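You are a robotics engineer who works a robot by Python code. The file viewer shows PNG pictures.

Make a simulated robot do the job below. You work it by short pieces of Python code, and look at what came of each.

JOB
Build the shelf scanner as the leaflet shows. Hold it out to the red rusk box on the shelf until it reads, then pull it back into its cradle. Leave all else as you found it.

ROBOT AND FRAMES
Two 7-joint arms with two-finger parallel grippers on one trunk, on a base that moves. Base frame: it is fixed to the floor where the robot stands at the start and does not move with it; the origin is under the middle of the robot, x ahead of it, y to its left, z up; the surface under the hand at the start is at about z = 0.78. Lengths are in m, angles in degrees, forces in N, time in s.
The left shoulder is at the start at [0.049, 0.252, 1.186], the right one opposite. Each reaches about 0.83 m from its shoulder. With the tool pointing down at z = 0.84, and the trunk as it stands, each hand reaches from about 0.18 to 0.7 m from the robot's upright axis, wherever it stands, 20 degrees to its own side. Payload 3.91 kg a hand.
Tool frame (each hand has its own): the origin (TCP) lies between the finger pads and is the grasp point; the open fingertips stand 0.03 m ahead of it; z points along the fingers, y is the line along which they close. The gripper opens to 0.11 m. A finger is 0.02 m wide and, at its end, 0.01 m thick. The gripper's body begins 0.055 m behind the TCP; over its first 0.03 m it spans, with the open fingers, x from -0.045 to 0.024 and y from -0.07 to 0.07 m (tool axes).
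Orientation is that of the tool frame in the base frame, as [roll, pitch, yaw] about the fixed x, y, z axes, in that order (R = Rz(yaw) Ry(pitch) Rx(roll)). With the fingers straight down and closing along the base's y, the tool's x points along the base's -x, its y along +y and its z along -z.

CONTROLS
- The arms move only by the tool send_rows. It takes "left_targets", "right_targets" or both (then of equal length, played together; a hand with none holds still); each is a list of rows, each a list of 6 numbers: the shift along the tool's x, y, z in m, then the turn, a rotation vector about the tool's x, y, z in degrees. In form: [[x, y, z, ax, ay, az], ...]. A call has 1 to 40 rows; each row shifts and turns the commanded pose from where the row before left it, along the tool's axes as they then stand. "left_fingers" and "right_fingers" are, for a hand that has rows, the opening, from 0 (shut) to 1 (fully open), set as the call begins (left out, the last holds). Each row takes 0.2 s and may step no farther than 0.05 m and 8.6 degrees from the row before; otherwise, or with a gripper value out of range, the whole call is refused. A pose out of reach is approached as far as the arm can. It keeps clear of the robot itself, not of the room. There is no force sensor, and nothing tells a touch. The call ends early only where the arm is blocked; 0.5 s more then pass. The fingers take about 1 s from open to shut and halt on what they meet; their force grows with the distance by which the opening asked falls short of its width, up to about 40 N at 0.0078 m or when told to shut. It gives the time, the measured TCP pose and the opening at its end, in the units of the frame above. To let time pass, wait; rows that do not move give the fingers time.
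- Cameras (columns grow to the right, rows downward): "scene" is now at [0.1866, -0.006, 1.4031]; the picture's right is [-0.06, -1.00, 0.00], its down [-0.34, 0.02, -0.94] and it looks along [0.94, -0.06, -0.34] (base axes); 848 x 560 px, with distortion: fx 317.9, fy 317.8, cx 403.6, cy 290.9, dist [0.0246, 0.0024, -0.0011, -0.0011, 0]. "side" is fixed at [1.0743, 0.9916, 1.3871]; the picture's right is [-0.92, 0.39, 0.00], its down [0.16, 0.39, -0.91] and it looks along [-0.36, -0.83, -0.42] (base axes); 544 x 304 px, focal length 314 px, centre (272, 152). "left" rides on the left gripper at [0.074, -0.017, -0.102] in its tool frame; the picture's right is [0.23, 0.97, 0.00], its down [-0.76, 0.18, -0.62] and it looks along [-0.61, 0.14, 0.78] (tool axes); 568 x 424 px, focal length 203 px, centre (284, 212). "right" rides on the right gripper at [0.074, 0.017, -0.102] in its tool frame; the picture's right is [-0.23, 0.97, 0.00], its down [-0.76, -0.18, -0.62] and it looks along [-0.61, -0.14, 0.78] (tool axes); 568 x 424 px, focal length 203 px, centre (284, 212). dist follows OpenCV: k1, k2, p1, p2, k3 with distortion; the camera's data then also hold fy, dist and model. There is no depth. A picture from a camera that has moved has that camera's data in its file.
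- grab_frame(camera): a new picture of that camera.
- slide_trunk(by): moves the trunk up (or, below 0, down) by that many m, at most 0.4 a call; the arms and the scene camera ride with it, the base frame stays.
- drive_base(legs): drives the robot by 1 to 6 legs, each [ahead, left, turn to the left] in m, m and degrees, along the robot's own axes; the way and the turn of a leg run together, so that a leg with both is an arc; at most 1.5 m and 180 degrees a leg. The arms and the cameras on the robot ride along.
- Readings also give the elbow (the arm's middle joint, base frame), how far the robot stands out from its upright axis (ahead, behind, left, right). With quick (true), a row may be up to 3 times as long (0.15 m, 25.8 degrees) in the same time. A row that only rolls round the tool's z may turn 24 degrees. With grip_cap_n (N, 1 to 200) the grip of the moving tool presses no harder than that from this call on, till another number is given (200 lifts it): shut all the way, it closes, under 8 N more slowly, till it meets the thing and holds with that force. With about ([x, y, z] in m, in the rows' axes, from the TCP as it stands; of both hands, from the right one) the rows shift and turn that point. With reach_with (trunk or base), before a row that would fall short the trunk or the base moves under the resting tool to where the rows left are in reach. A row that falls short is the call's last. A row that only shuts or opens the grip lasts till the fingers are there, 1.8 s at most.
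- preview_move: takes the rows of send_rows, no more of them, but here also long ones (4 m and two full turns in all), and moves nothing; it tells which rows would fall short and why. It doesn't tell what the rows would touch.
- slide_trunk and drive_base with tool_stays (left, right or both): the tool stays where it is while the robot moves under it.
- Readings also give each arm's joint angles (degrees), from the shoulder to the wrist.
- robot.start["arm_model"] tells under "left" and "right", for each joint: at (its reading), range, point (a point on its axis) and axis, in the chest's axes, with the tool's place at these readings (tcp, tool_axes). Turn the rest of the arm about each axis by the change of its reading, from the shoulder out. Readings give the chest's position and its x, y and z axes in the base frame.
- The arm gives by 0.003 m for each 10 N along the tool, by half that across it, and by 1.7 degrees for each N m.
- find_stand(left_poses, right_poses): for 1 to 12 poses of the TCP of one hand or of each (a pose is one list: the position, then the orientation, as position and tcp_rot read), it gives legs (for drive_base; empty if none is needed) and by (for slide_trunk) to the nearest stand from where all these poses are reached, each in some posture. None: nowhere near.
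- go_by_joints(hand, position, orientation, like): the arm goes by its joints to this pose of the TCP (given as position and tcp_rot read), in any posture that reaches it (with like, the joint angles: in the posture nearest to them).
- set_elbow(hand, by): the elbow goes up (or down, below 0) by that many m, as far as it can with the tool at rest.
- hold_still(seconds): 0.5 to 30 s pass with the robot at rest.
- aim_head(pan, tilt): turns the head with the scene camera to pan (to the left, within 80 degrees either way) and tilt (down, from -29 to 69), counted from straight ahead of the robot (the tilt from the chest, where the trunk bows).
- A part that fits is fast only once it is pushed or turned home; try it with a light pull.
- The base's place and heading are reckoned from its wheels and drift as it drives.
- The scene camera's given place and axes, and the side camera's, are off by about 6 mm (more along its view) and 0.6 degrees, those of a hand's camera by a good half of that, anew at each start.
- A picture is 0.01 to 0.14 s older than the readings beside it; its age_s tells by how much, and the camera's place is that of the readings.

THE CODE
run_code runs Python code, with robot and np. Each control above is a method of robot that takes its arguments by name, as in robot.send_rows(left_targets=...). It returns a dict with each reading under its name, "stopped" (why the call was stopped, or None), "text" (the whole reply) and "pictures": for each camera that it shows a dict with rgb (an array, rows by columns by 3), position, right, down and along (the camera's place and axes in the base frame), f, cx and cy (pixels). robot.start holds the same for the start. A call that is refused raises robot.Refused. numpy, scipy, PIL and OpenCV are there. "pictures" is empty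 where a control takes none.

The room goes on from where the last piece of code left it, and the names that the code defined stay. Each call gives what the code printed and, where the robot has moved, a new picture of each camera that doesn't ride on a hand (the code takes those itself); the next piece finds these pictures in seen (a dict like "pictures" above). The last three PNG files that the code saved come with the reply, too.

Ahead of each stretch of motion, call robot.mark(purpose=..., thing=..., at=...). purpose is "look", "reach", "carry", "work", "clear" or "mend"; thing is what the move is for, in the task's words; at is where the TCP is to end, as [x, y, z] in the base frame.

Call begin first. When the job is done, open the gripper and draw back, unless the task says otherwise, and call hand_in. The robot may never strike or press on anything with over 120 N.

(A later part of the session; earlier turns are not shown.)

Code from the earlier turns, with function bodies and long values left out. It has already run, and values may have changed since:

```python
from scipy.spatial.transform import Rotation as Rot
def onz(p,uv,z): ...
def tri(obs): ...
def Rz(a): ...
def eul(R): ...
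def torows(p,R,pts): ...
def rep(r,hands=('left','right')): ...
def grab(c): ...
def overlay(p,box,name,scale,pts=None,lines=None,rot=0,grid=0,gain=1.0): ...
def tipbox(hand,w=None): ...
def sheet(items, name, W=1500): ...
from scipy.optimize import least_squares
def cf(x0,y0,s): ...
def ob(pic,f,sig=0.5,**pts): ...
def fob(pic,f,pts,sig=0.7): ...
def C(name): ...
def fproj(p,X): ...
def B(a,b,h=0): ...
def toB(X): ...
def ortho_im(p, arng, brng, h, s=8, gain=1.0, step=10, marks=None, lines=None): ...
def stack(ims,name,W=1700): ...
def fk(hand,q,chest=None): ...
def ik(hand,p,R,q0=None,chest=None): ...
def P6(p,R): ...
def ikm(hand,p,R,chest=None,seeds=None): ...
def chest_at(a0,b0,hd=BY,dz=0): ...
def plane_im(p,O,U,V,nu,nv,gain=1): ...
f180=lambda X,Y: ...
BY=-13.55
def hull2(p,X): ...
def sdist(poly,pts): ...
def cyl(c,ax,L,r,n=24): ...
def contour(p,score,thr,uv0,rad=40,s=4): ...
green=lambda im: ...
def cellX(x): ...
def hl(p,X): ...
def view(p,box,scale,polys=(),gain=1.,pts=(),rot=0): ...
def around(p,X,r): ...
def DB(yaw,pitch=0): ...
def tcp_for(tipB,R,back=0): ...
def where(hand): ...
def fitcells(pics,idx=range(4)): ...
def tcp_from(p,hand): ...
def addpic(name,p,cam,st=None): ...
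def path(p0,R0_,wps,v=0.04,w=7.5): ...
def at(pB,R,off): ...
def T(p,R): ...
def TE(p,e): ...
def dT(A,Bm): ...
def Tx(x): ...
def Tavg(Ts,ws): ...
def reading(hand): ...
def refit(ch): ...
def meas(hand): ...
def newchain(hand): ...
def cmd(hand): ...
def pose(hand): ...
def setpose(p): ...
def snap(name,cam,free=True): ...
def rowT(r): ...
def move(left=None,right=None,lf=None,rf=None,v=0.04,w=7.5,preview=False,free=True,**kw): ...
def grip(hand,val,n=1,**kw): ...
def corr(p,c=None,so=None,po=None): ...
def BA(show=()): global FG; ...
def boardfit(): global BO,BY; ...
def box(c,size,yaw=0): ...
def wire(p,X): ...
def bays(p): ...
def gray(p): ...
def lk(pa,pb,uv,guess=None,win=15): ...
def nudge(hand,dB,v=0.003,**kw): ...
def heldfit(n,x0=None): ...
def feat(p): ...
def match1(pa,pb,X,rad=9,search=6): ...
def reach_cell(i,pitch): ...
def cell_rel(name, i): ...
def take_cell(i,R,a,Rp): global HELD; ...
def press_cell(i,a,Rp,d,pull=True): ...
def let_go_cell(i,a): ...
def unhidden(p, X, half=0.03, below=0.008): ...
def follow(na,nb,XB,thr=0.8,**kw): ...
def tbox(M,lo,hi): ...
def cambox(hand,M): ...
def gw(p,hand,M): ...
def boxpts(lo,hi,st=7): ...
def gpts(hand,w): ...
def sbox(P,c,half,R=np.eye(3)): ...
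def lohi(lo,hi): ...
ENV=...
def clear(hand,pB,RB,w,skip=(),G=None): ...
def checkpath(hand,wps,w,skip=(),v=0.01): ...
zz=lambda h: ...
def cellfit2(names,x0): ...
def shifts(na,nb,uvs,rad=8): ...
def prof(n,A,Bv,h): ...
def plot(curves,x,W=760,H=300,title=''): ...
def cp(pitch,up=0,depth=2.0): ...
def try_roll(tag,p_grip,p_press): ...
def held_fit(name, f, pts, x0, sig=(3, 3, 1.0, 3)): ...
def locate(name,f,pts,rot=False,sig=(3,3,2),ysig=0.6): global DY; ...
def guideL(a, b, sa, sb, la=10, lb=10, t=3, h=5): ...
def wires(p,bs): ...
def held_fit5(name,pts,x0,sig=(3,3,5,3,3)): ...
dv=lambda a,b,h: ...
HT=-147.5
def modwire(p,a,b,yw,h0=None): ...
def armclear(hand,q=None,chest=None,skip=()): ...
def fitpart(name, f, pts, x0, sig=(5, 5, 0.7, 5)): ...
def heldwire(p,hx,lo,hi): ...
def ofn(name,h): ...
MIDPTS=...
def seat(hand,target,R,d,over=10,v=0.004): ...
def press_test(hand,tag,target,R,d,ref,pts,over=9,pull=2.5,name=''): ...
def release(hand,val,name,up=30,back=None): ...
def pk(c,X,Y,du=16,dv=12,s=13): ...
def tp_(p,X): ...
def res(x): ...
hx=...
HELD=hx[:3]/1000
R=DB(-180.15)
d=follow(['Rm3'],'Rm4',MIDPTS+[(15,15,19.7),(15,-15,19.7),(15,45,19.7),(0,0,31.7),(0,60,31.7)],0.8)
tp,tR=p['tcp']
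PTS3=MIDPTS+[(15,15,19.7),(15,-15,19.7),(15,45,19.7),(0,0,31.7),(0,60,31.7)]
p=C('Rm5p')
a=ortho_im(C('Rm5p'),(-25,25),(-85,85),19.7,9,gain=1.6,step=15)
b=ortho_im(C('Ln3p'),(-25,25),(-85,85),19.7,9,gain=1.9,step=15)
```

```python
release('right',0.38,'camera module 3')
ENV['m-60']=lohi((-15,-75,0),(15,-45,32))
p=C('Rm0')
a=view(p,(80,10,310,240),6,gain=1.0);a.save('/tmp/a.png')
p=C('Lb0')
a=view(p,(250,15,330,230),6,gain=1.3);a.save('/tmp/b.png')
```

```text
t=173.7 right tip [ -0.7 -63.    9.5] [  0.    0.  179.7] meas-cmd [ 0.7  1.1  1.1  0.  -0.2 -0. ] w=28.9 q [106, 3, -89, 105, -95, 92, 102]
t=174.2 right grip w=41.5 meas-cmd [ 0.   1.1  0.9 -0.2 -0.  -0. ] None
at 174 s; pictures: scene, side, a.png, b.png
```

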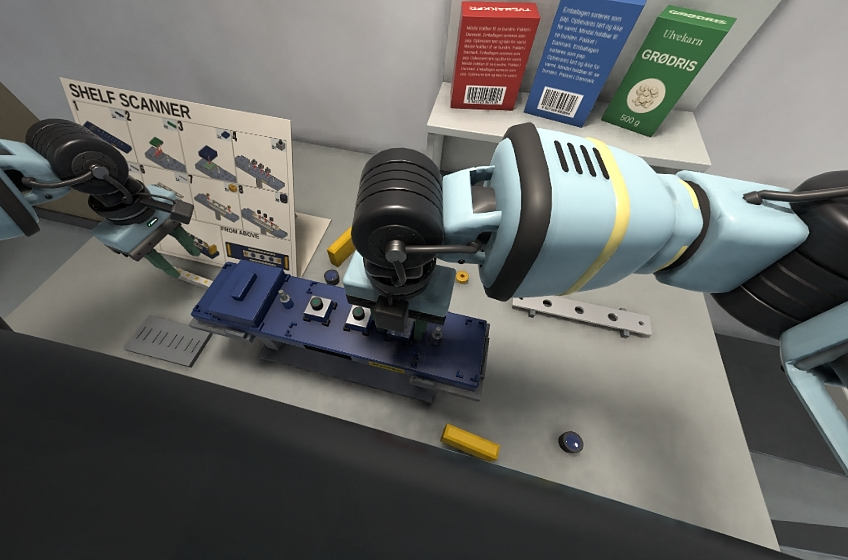

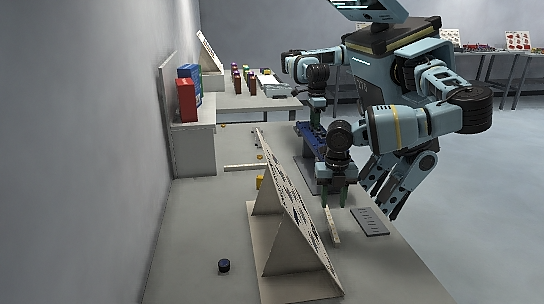

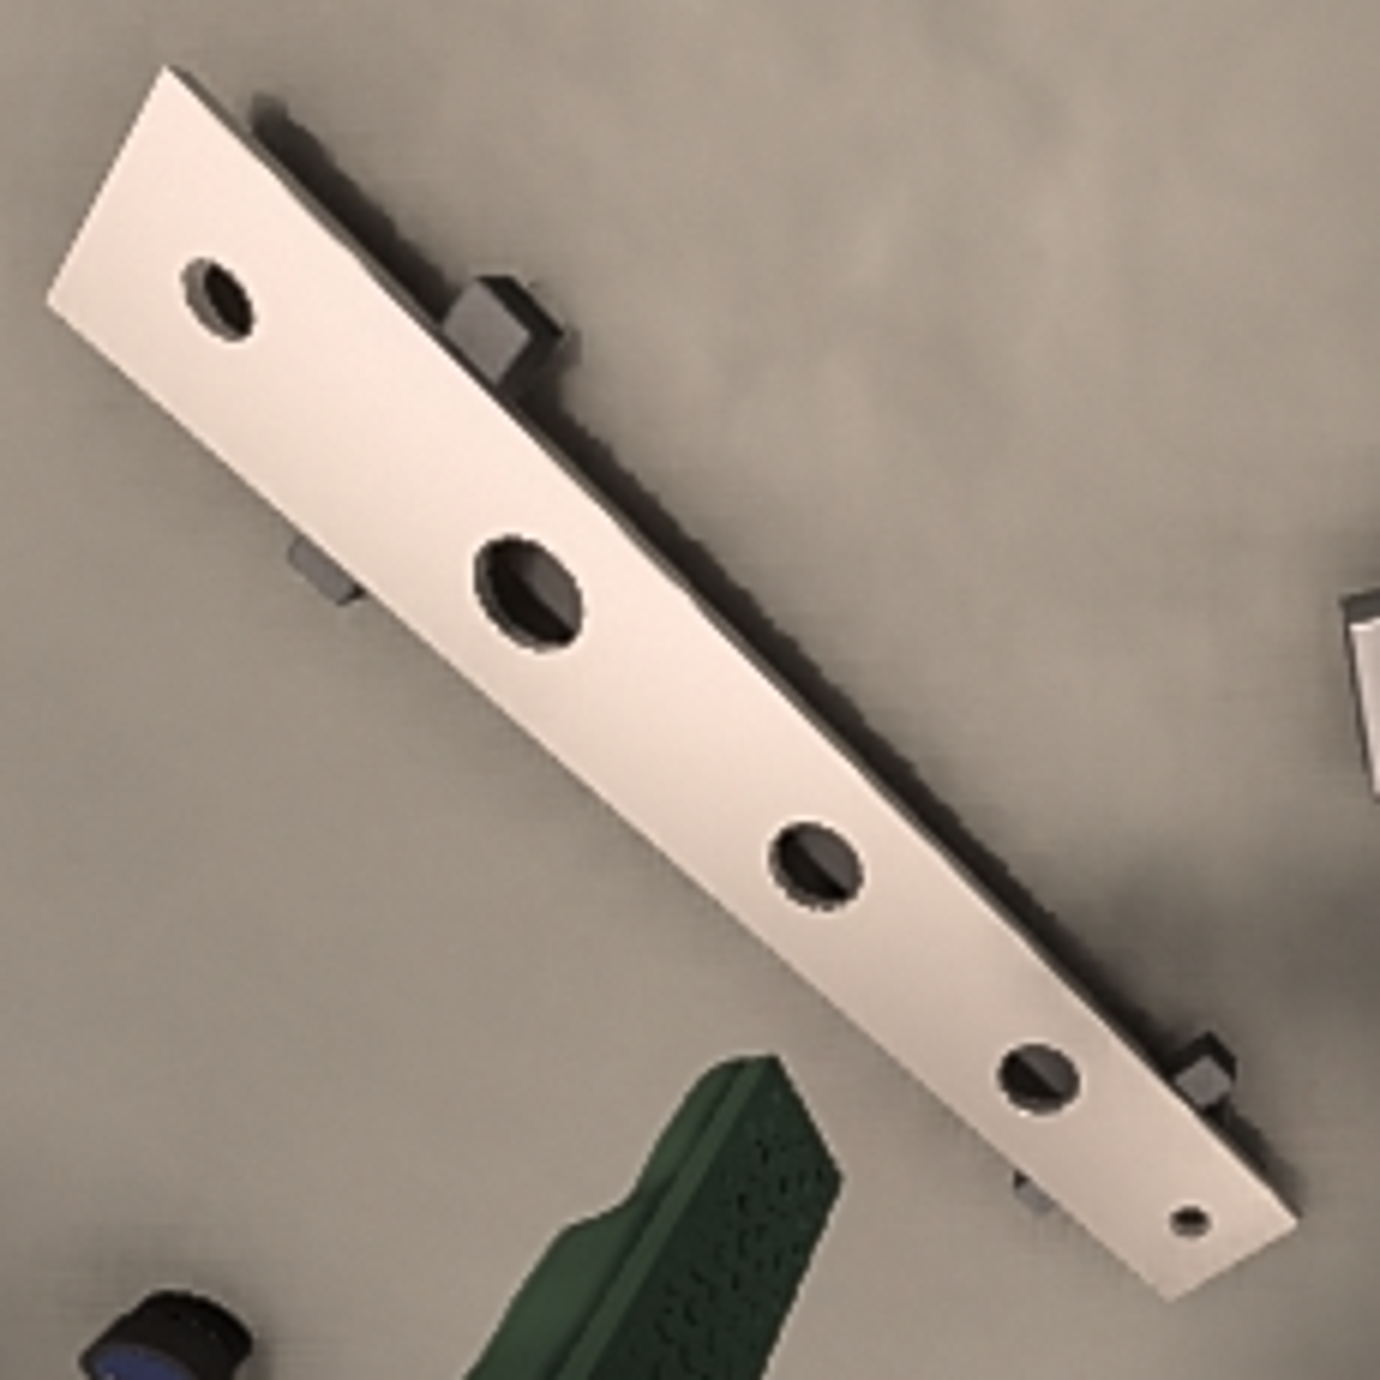

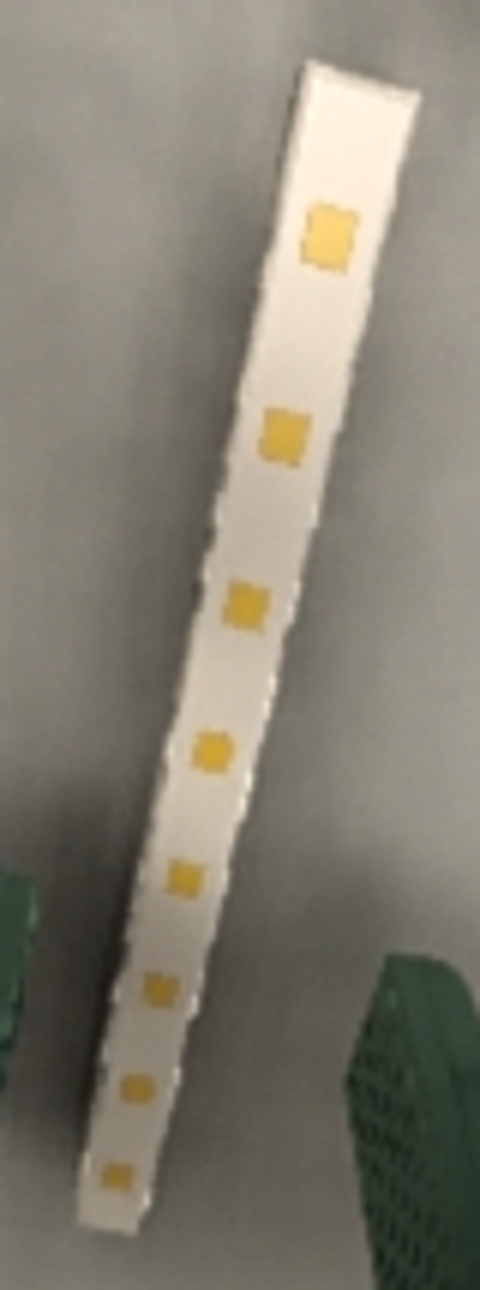

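```python
f=cf(80,10,6)
xp,d=fitpart('Rm0',f,{(0,110,0):(219,299),(0,60,0):(529,593),(0,0,0):(816,866),(0,-60,0):(1039,1079),(0,-110,0):(1190,1221)},(190,-369,-133,0),sig=(9,9,9,9))
p=C('Rm0')
for uv in((166,65),(47,299),(1299,1221),(1169,1301)):
    q=toB(onz(p,f(*uv),B(0,0,xp[2])[2]));print(np.round((q-xp[:3])@Rz(xp[3]),1))
g=cf(250,15,6);l=C('Lb0')
BP=[(306,60),(421,93),(139,1234),(78,1223),(329,238),(285,436),(246,606),(213,751),(185,879),(160,990),(137,1089),(118,1177)]
for h in(-127.5,-131.5):
    Q=np.array([toB(onz(l,g(*uv),B(0,0,h)[2])) for uv in BP]);c=Q[4:].mean(0);u=Q[-1]-Q[4];yw=np.degrees(np.arctan2(u[1],u[0]));print(h,np.round(c,1),round(yw,2));print(np.round((Q-c)@Rz(yw),1)[:,:2].tolist())
a=ortho_im(C('Rm5p'),(20,55),(-105,-70),5,20,gain=1.6,step=5)
b=ortho_im(C('Ln3p'),(20,55),(70,105),5,20,gain=2.2,step=5)
stack([a,b],'/tmp/a.png')
a=ortho_im(p,(160,220),(-510,-230),xp[2],6,step=10);a.save('/tmp/b.png')
```

```text
part [ 189.6 -370.  -132.8   -0.3] rms 0.11 pic-cmd [ 266.2 -341.8  -47. ]
[ 20.1 125.6  -0. ]
[-19.6 125.6  -0. ]
[  19.9 -125.8   -0. ]
[ -20.2 -126.4   -0. ]
-127.5 [  65.7  367.2 -127.5] 82.9
[[-90.3, -7.0], [-90.4, 6.7], [89.5, 6.8], [89.3, -5.9], [-75.4, 0.0], [-54.0, 0.1], [-32.4, -0.0], [-10.9, -0.1], [10.8, 0.0], [32.3, 0.0], [54.0, -0.1], [75.6, 0.0]]
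-131.5 [  65.6  368.9 -131.5] 82.9
[[-92.2, -7.2], [-92.3, 6.9], [91.4, 7.0], [91.2, -6.0], [-77.0, 0.0], [-55.1, 0.1], [-33.1, -0.0], [-11.2, -0.1], [11.0, 0.0], [33.0, 0.0], [55.1, -0.1], [77.2, 0.0]]
at 174 s; pictures: a.png, b.png
```

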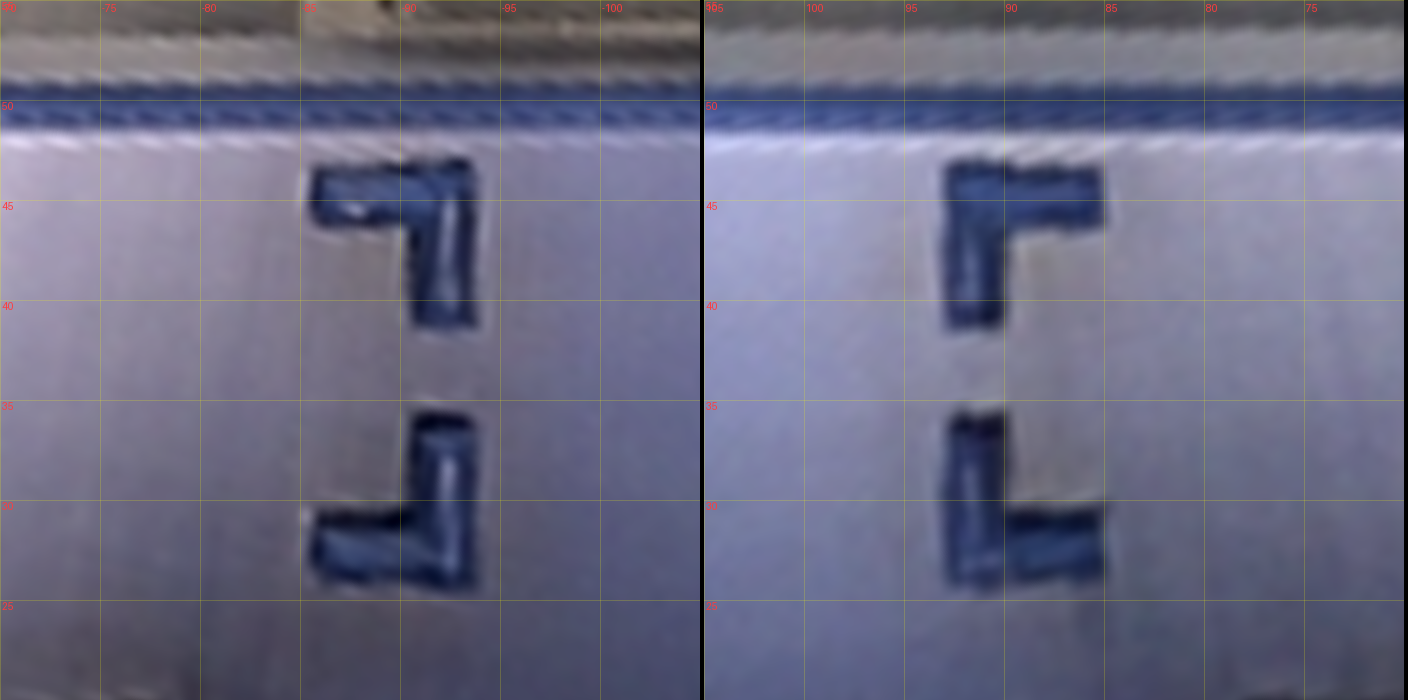

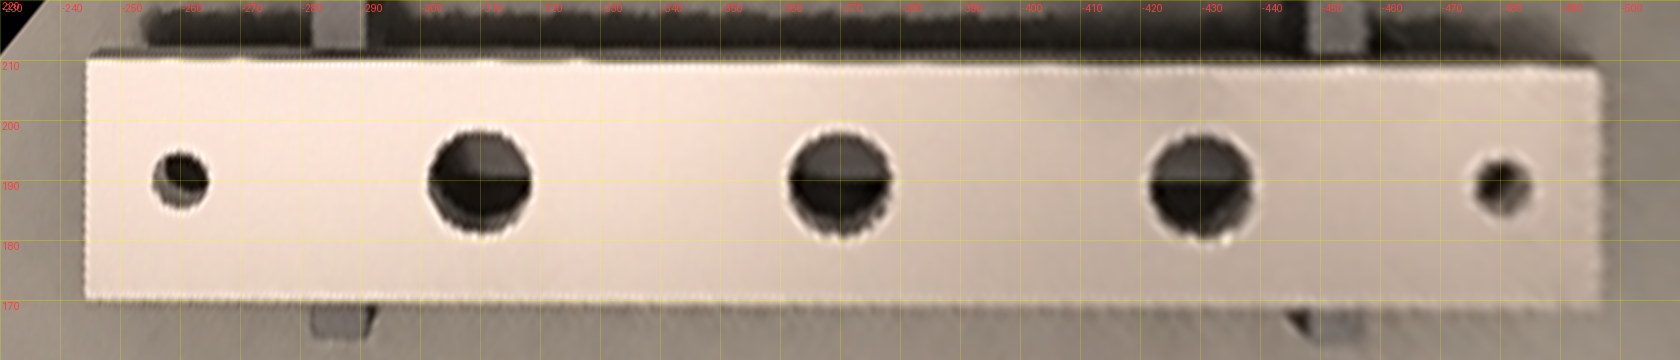

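```python
R=pose('right')[1];R2=DB(-90.3)
p0=where('right')[0]
wR=[(tcp_for((p0[0],p0[1],55),R),R,0.02),(tcp_for((50,-130,80),DB(-160)),DB(-160)),(tcp_for((150,-300,20),DB(-110)),DB(-110)),(tcp_for((189.6,-370,HT+80),R2),R2)]
checkpath('right',wR,42,skip=('m-60',))
robot.mark(purpose='reach',thing='plate',at=wR[-1][0].tolist())
move(right=wR,w=8.4,v=0.045)
snap('Rp0','right');snap('S20','scene')
R=DB(82.9);d=dT(cmd('left'),T(*C('Lb0')['tcp']))[:3];print(d)
BH=7.5
tg=np.array([65.7,367.0,HT+BH])-d
robot.mark(purpose='reach',thing='light bar',at=tcp_for(tg,R).tolist())
move(left=[(tcp_for(tg+[0,0,25],R),R,0.025),(tcp_for(tg,R),R,0.013)],lf=0.28)
snap('Lb1','left');p=C('Lb1')
a=view(p,(200,0,380,250),4,polys=wire(p,box((65.7,367.0,HT),(180,14,20),82.9)),gain=1.3);a.save('/tmp/a.png')
```

```text
least room 9.0 postR tip row 0 of 16 [8, 9, 16, 25, 38, 44, 49, 57, 52, 63, 72, 90, 99, 99, 90, 61]
t=177.8 right tip [ 189.8 -369.8  -67.6] [ -0.    0.  -90.3] meas-cmd [ 0.7  0.8 -0.9  0.   0.1  0.2] w=41.5 q [99, 40, -89, 88, -99, 83, -42]
[-0.1933 -0.2947  0.0105]
t=179.0 left tip [  65.9  367.3 -140. ] [ 0.  -0.  82.9] meas-cmd [-0.1 -0.  -1.   0.1  0.1  0.1] w=30.7 q [88, 78, -93, 97, -99, 65, -75]
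at 179 s; pictures: scene, side, a.png
```

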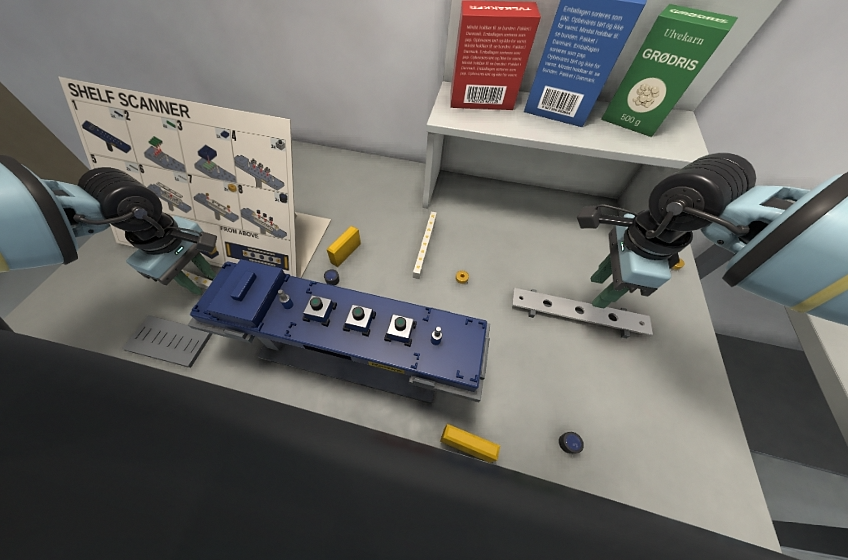

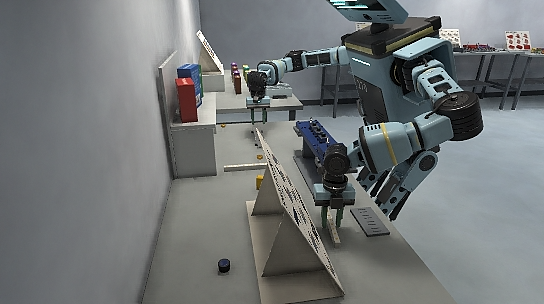

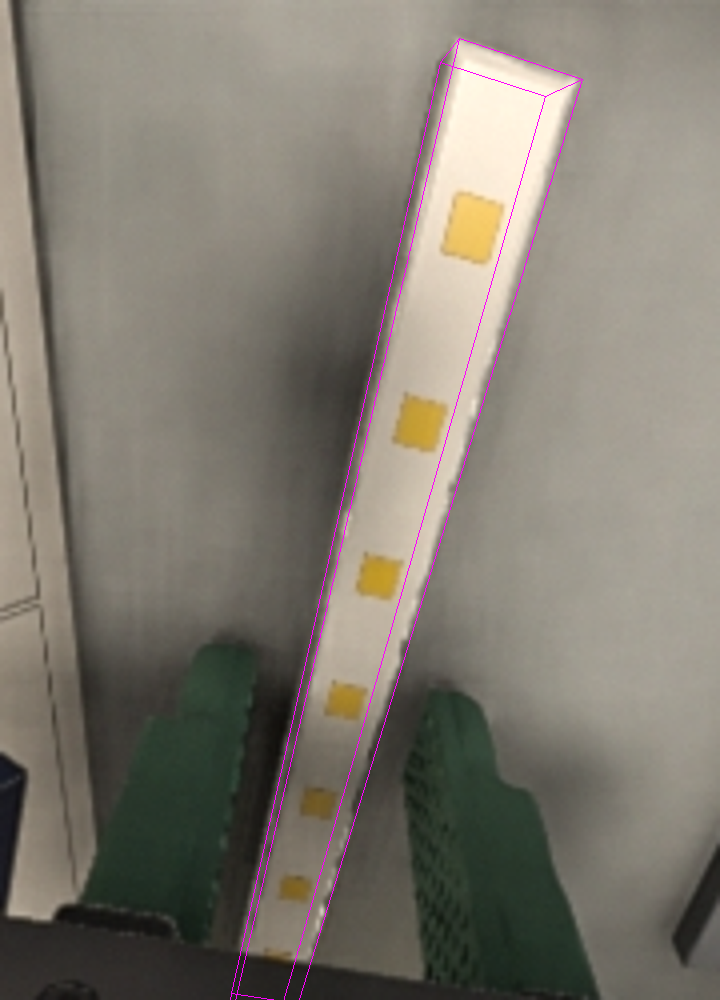

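```python
grip('left',0.0)
snap('Lb2','left',False)
LEDX=(np.arange(8)-3.5)*21.6
def ledpicks(p,X):
    out={}
    rgb=p['rgb'].astype(float)
    for i,x in enumerate(X):
        if not unhidden(p,x): continue
        u,v=fproj(p,x[None])[0];z=(x-p['position'])@p['along'];r=int(np.ceil(5.5e-3/z*p['f']))+1
        u0,v0=int(u),int(v)
        if v0-r<0 or u0-r<0: continue
        c=rgb[v0-r:v0+r+1,u0-r:u0+r+1];y=(c[...,0]-c[...,2])/(c[...,0]+10);bg=np.percentile(y,20);m=y.max()
        if m-bg<0.15: continue
        w=np.clip((y-bg)/(m-bg)*2-0.5,0,1);yy,xx=np.mgrid[v0-r:v0+r+1,u0-r:u0+r+1]
        out[i]=np.array([(w*xx).sum()/w.sum()+.5,(w*yy).sum()/w.sum()+.5])
    return out
def barheld(name,x0=(0,0,36.5,0,0),sig=(3,1,2,1,3),skip=()):
    p=C(name);tp,tR=p['tcp'];x=np.array(x0,float);x0=x.copy()
    Xf=lambda x:tp+((np.c_[LEDX,np.zeros(8),np.full(8,-20.)])@(Rz(x[3])@Rot.from_euler('y',x[4],degrees=True).as_matrix()).T+x[:3])@tR.T/1000
    for it in range(2):
        pk_={k:v for k,v in ledpicks(p,Xf(x)).items() if k not in skip};I=list(pk_);uv=np.array(list(pk_.values()))
        s=least_squares(lambda x:np.r_[((fproj(p,Xf(x)[I])-uv)/0.2).ravel(),(x-x0)/sig],x);x=s.x
    print('bar held',np.round(x,2),I,'rms',np.round(np.sqrt(np.mean(s.fun[:-5]**2))*.2,2));return x
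for n in('Lb0','Lb1'):
    p=C(n);X=np.array([B(*(np.array([65.7,367,-127.5])+Rz(82.9)@[x,0,0])) for x in LEDX]);globals()['pk'+n]=ledpicks(p,X)
hx=barheld('Lb2',skip=(0,1))
```

```text
t=179.6 left grip w=13.0 meas-cmd [-0.2 -0.8 -1.   0.2  0.1  0.1] None
bar held [-1.09 -0.14 36.85  0.02  0.27] [5, 6, 7] rms 0.01
at 180 s; pictures: scene, side
```

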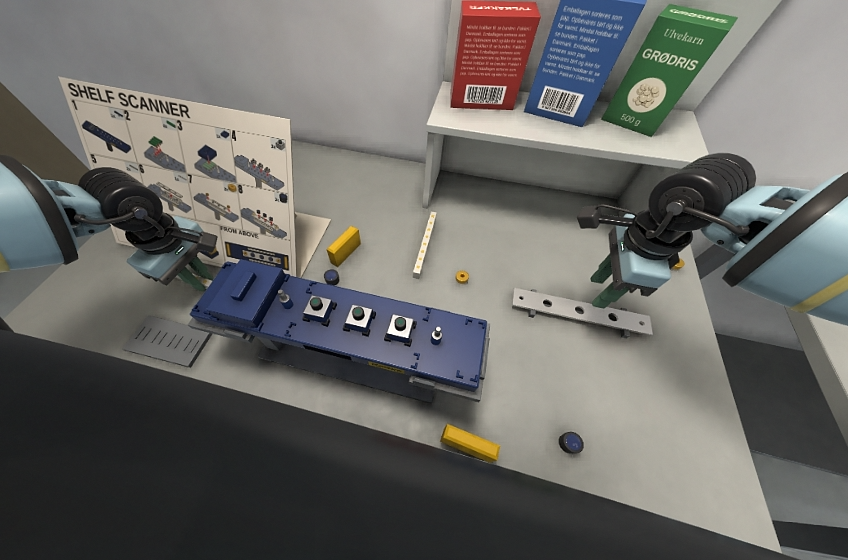

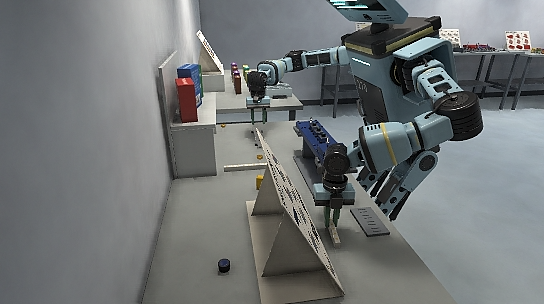

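```python
def ledpicks(p,X,I):
    out={};rgb=p['rgb'].astype(float)
    for i in I:
        x=X[i];u,v=fproj(p,x[None])[0];z=(x-p['position'])@p['along'];r=int(np.ceil(5e-3/z*p['f']))+1
        u0,v0=int(u),int(v)
        if v0-r<0 or u0-r<0: continue
        c=rgb[v0-r:v0+r+1,u0-r:u0+r+1];y=(c[...,0]-c[...,2])/(c[...,0]+10);bg=np.percentile(y,40);m=y.max()
        if m-bg<0.15: continue
        w=np.clip((y-bg)/(m-bg)*2-0.5,0,1);yy,xx=np.mgrid[v0-r:v0+r+1,u0-r:u0+r+1]
        out[i]=np.array([(w*xx).sum()/w.sum()+.5,(w*yy).sum()/w.sum()+.5])
    return out
def barheld(name,x0=(0,0,36.5,0,0),sig=(3,1,2,1,3),I0=range(2,8)):
    p=C(name);tp,tR=p['tcp'];x=np.array(x0,float);x0=x.copy()
    Xf=lambda x:tp+((np.c_[LEDX,np.zeros(8),np.full(8,-20.)])@(Rz(x[3])@Rot.from_euler('y',x[4],degrees=True).as_matrix()).T+x[:3])@tR.T/1000
    for it in range(2):
        pk_=ledpicks(p,Xf(x),I0);I=list(pk_);uv=np.array(list(pk_.values()))
        s=least_squares(lambda x:np.r_[((fproj(p,Xf(x)[I])-uv)/0.2).ravel(),(x-x0)/sig],x);x=s.x
    print('bar held',np.round(x,2),I,'rms',np.round(np.sqrt(np.mean(s.fun[:-5]**2))*.2,2));return x
X=np.array([B(*(np.array([65.7,367,-127.5])+Rz(82.9)@[x,0,0])) for x in LEDX])
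k0=ledpicks(C('Lb0'),X,range(8));k1=ledpicks(C('Lb1'),X,range(6))
for i in k1: print(i,np.round(toB(tri([(C('Lb0'),k0[i]),(C('Lb1'),k1[i])])[0]),1))
hx=barheld('Lb2')
HELD=hx[:3]/1000
R=pose('left')[1];R2=DB(90)
wL=[(at((65.7,367,-20),R,HELD),R,0.035),(at((45,340,50),DB(85),HELD),DB(85)),(at((-20,200,68),DB(89),HELD),DB(89)),(at((-36.5,40,60),R2,HELD),R2),(at((-36.5,2,42),R2,HELD),R2,0.03),(at((-36.5,0,12),R2,HELD),R2,0.015)]
del ENV['bar2']
checkpath('left',wL,13)
def heldclear(hand,wps,lo,hi,off,skip=()):
    p,R=pose(hand);G=boxpts(lo,hi,5)+np.array(off)*1000;out=[]
    for q,Q in path(p,R,wps):
        P=toB(q+G@Q.T/1000);ds={k:sbox(P,*v).min() for k,v in ENV.items() if k not in skip};k=min(ds,key=ds.get);out.append((int(ds[k]),k))
    print(out)
heldclear('left',wL,(-90,-7,-20),(90,7,0),HELD)
move(left=wL,preview=True)
```

```text
0 [  55.8  292.5 -134.5]
1 [  59.   314.2 -130.1]
2 [  61.9  335.4 -128.2]
3 [  64.6  356.7 -127.7]
4 [  67.2  378.3 -127.9]
5 [  69.9  399.6 -127.8]
bar held [-1.15  0.07 36.66 -0.2   0.09] [2, 3, 4, 5, 6, 7] rms 0.17
least room 4.9 m0 tip row 18 of 20 [40, 58, 74, 91, 96, 94, 79, 64, 52, 40, 38, 35, 33, 38, 35, 28, 19, 9, 4, 4]
[(39, 'leaflet'), (37, 'cradleL'), (26, 'cradleL'), (23, 'cradleL'), (29, 'guides'), (40, 'guides'), (34, 'cells'), (24, 'rib'), (28, 'rib'), (30, 'postL'), (31, 'postL'), (29, 'rib'), (28, 'rib'), (26, 'rib'), (29, 'm-60'), (23, 'm-60'), (17, 'm-60'), (14, 'm-60'), (14, 'm60'), (7, 'guides')]
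20 rows: every row is in reach
at 180 s; pictures: scene, side
```

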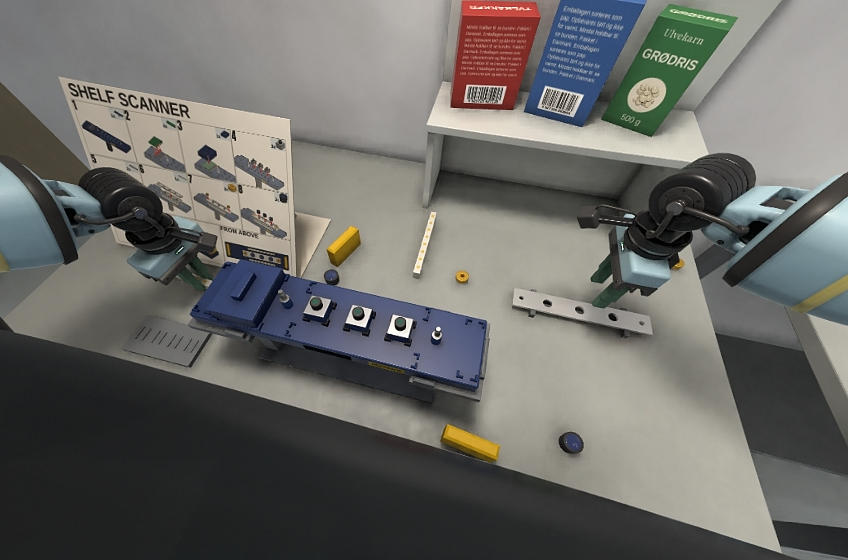

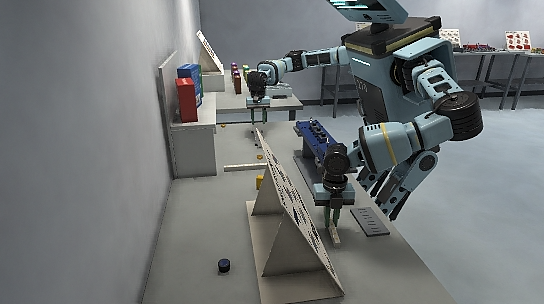

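```python
wL[-2]=(at((-36,0,42),R2,HELD),R2,0.03);wL[-1]=(at((-35.6,-2,11),R2,HELD),R2,0.015)
robot.mark(purpose='carry',thing='light bar',at=at((-36.5,0,2.5),R2,HELD).tolist())
move(left=wL,v=0.045)
snap('Lb3','left');p=C('Lb3')
hx=barheld('Lb3',hx)
a=view(p,(60,0,460,260),4,polys=heldwire(p,hx,(-90,-7,-20),(90,7,0)),gain=1.5,pts=fproj(p,np.array([B(*q) for q in MIDPTS])));a.save('/tmp/a.png')
```

```text
t=183.9 left tip [-35.5  -3.2  18.7] [-0. -0. 90.] meas-cmd [-0.6 -0.6  1.6  0.2 -0.1  0.2] w=12.8 q [104, 38, -86, 137, -94, 94, 9]
bar held [-1.07  0.13 36.58 -0.3   0.08] [2, 3, 4, 5, 6, 7] rms 0.23
at 184 s; pictures: scene, side, a.png
```

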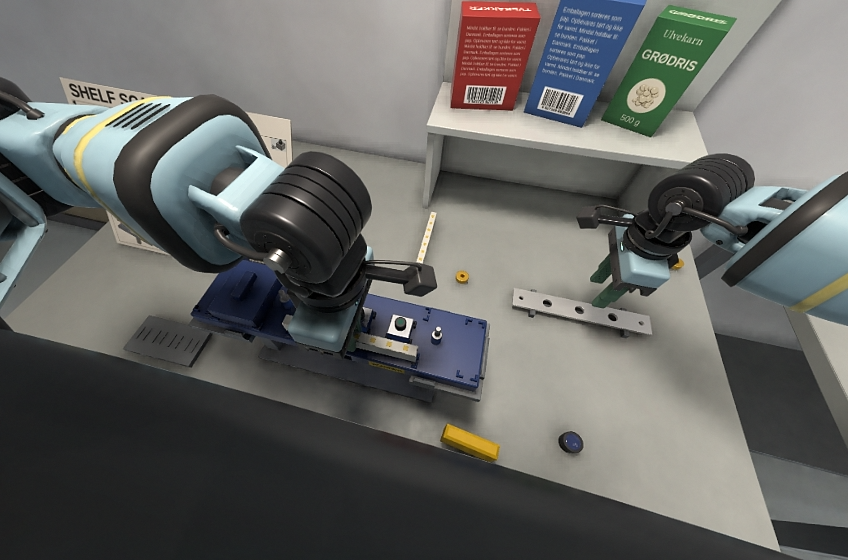

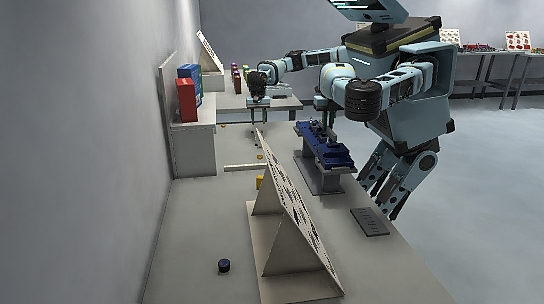

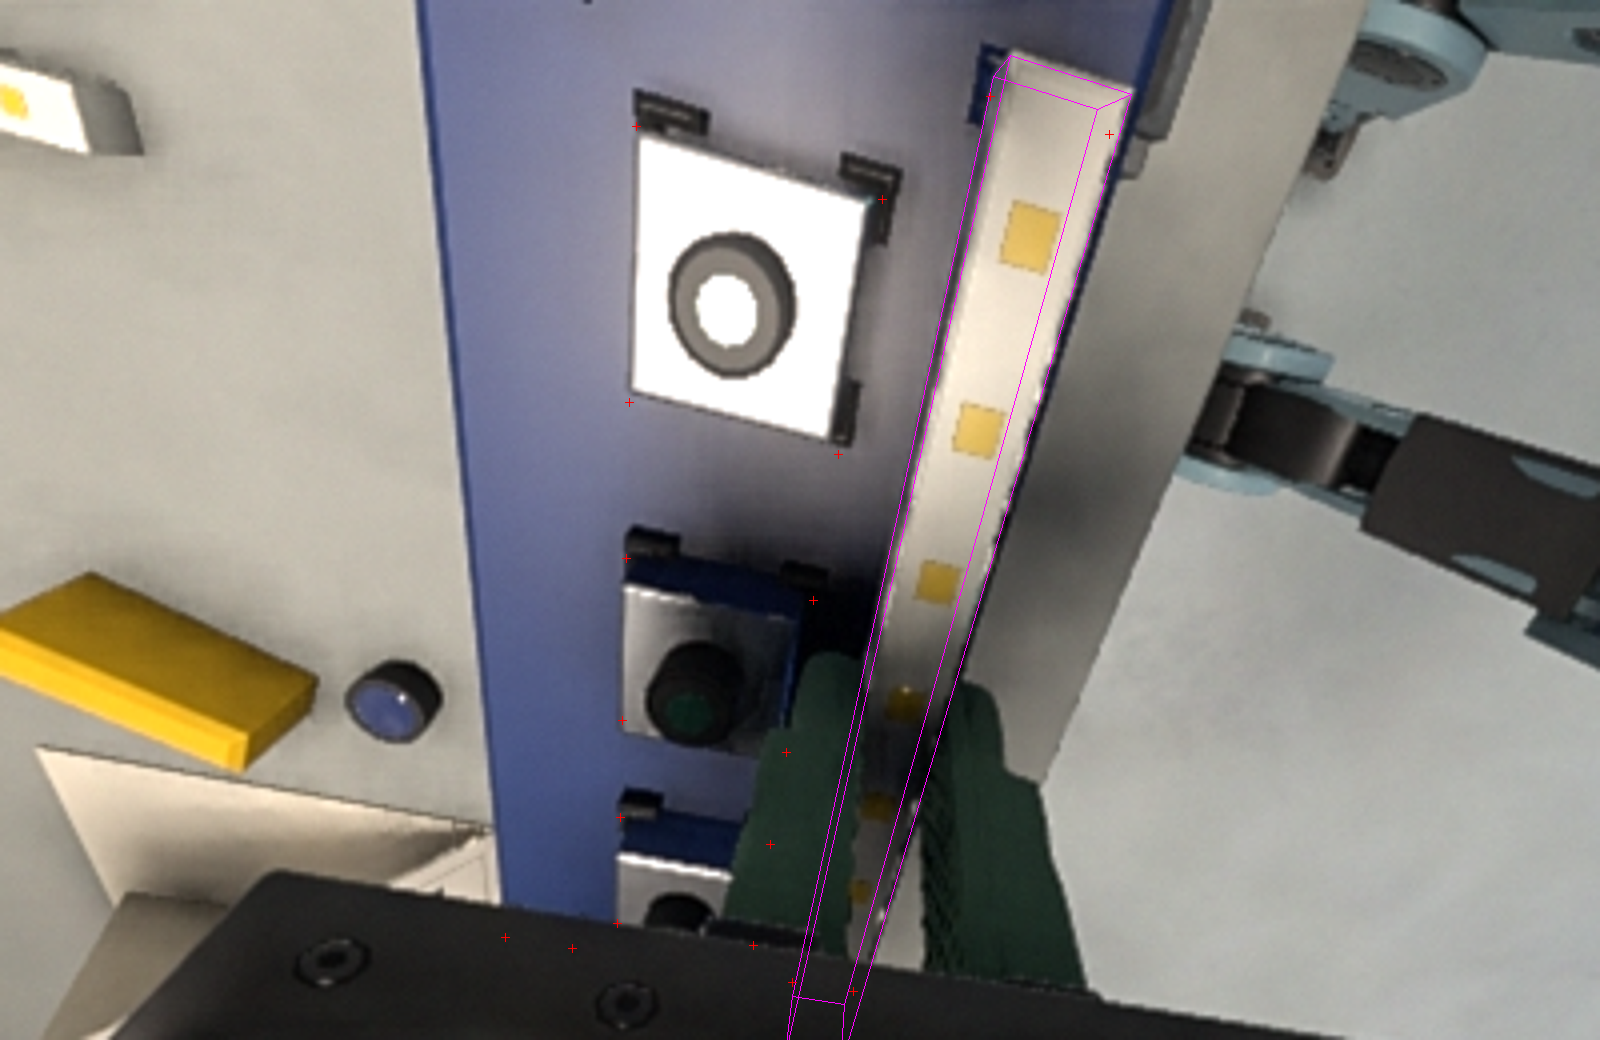

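```python
f=cf(60,0,4);MT=20.5
pts={(15,-75,MT):(639,131),(-15,-75,MT):(872,200),(-15,-45,MT):(831,441),(15,-45,MT):(632,389),(15,-15,MT):(624,584),(-15,-15,MT):(797,617),(15,15,MT):(621,733),(15,45,MT):(616,852),(0,-60,MT+12):(727,310),(0,0,MT+12):(686,711)}
d=locate('Lb3',f,pts,sig=(4,4,2))
p=C('Lb3');tp,tR=p['tcp']
def barends(p,hx):
    tp,tR=p['tcp'];Rm=Rz(hx[3])@Rot.from_euler('y',hx[4],degrees=True).as_matrix()
    return np.array([toB(tp+tR@(Rm@[x,0,0]+hx[:3])/1000) for x in(90,0,-90)])
print(np.round(barends(p,hx),1))
for k,v in pts.items(): print(k,np.round(toB(onz(p,f(*v),B(0,0,k[2])[2]))-k,1))
a=ortho_im(p,(-55,55),(-100,70),5,9,gain=1.6,step=10);a.save('/tmp/a.png')
a=view(p,(290,0,360,50),20,gain=2);a.save('/tmp/b.png')
```

```text
seen tip [-35.5  -1.7  23. ] true-cmd [ 0.02  1.52  4.34 -0.   -0.03  0.52] rms 0.57
[[-34.3 -90.6  15.6]
 [-35.6  -0.6  15.4]
 [-36.9  89.4  15.3]]
(15, -75, 20.5) [-0.1  0.2 -0. ]
(-15, -75, 20.5) [-0.1  0.  -0. ]
(-15, -45, 20.5) [-0.2 -0.2 -0. ]
(15, -45, 20.5) [-0.2 -0.2 -0. ]
(15, -15, 20.5) [ 0.1  0.1 -0. ]
(-15, -15, 20.5) [ 0.3 -1.  -0. ]
(15, 15, 20.5) [-0.2  0.3 -0. ]
(15, 45, 20.5) [ 0.   0.9 -0. ]
(0, -60, 32.5) [ 0.3  0.  -0. ]
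(0, 0, 32.5) [ 1.   0.1 -0. ]
at 184 s; pictures: a.png, b.png
```

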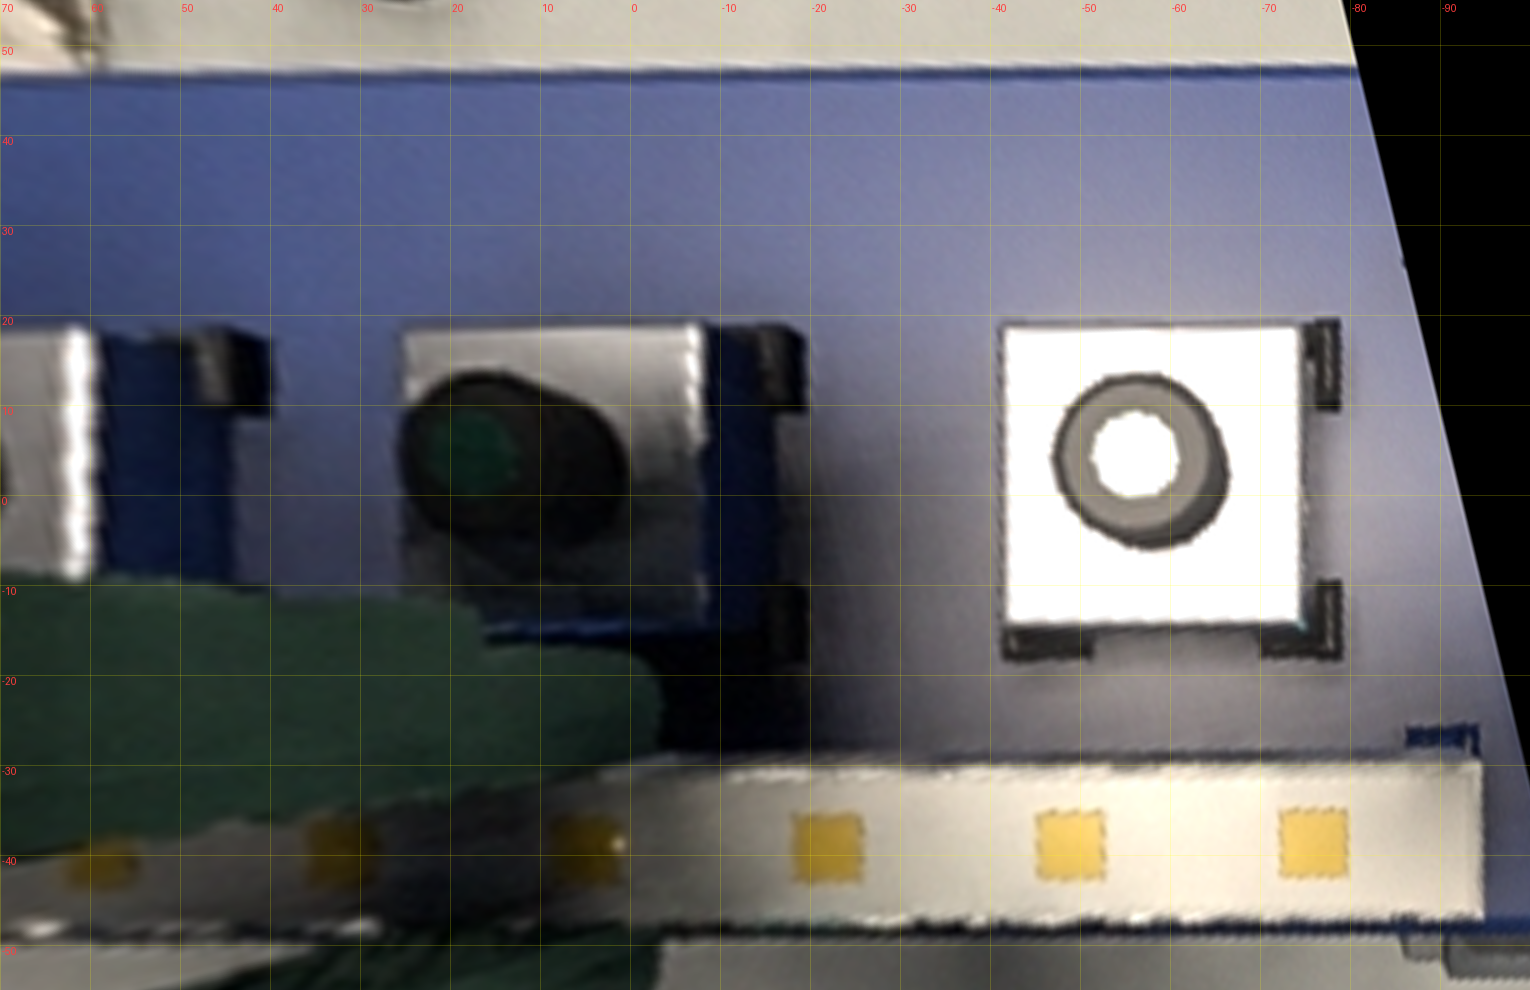

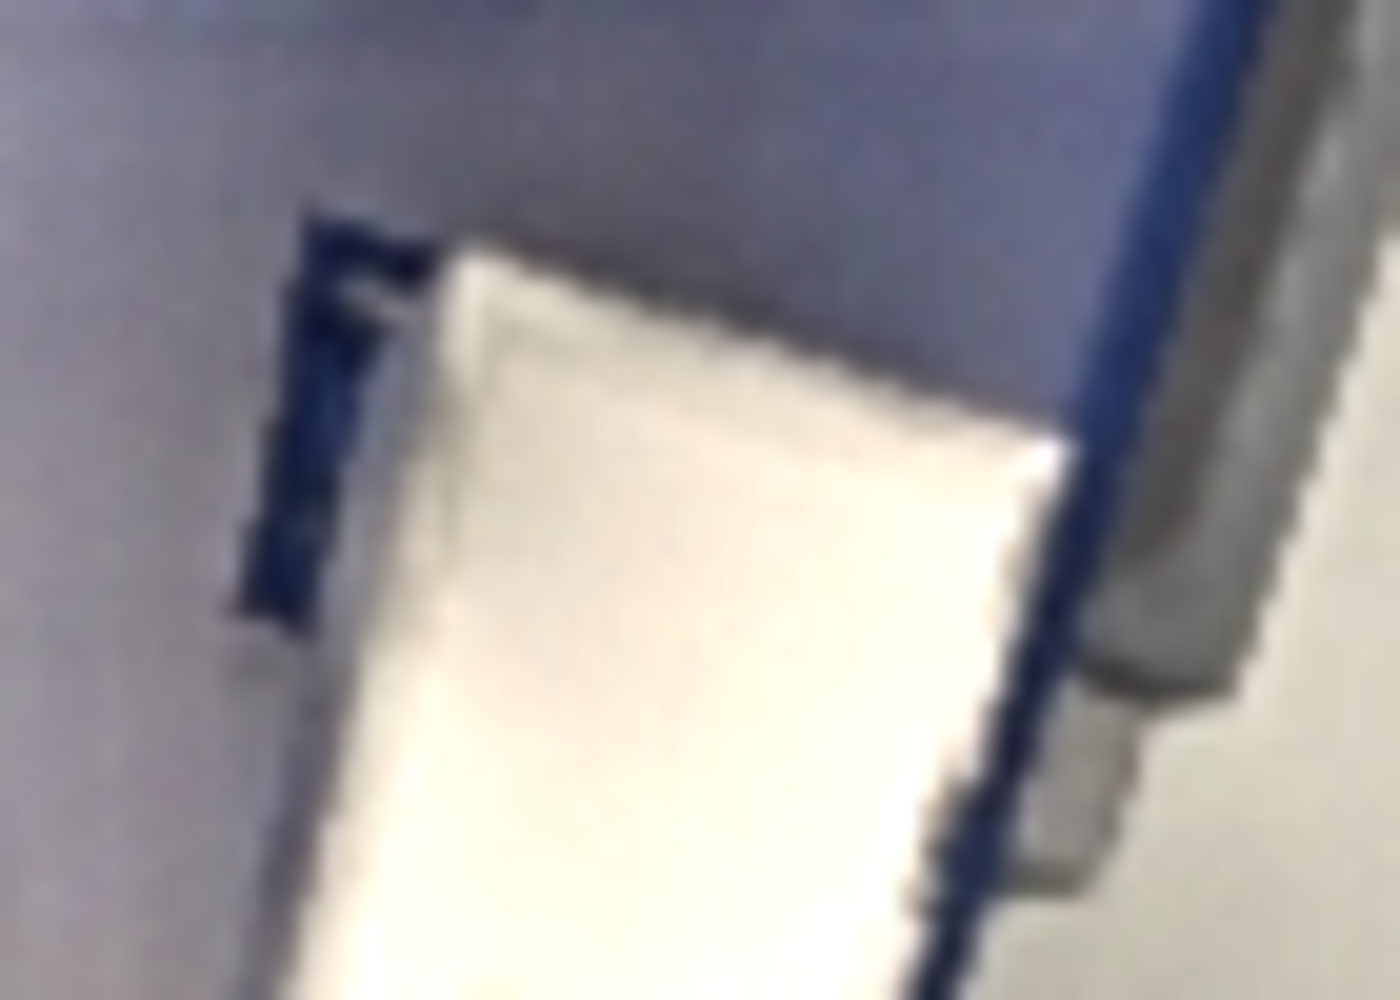

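```python
MPTS=[(x,y+b0,MT) for b0 in(-60,0,60) for x in(15,-15) for y in(15,-15)]+[(0,-60,MT+12),(0,0,MT+12)]+[(x,y,7) for x in(17,-17) for y in(-77,-43,-17,43)]+[(-27,-90,7)]
p0,R0_=pose('left');R=Rz(-0.6)@R0_
move(left=[(p0+Rz(BY)@np.array([-0.85,0.2,-5.5])/1000,R,0.003)])
snap('Lb4','left');d=follow(['Lb3'],'Lb4',MPTS,0.8);p=C('Lb4');hx=barheld('Lb4',hx)
print(np.round(barends(p,hx),1))
a=ortho_im(p,(-55,55),(-100,70),5,9,gain=1.6,step=10);a.save('/tmp/a.png')
```

```text
t=184.8 left tip [-36.3  -3.   13.2] [-0.  -0.  89.4] meas-cmd [ 0.5  0.4  0.2  0.2 -0.   0.3] w=12.8 q [104, 38, -87, 137, -96, 94, 8]
13 pts seen tip [-36.3  -1.4  16.3] true-cmd [ 0.04  1.61  3.16 -0.    0.    0.75] rms 0.4
bar held [-1.12  0.13 36.57 -0.28 -0.03] [2, 3, 4, 5, 6, 7] rms 0.24
[[-35.8 -90.2   8.7]
 [-36.4  -0.2   8.8]
 [-37.1  89.8   8.8]]
at 185 s; pictures: scene, side, a.png
```

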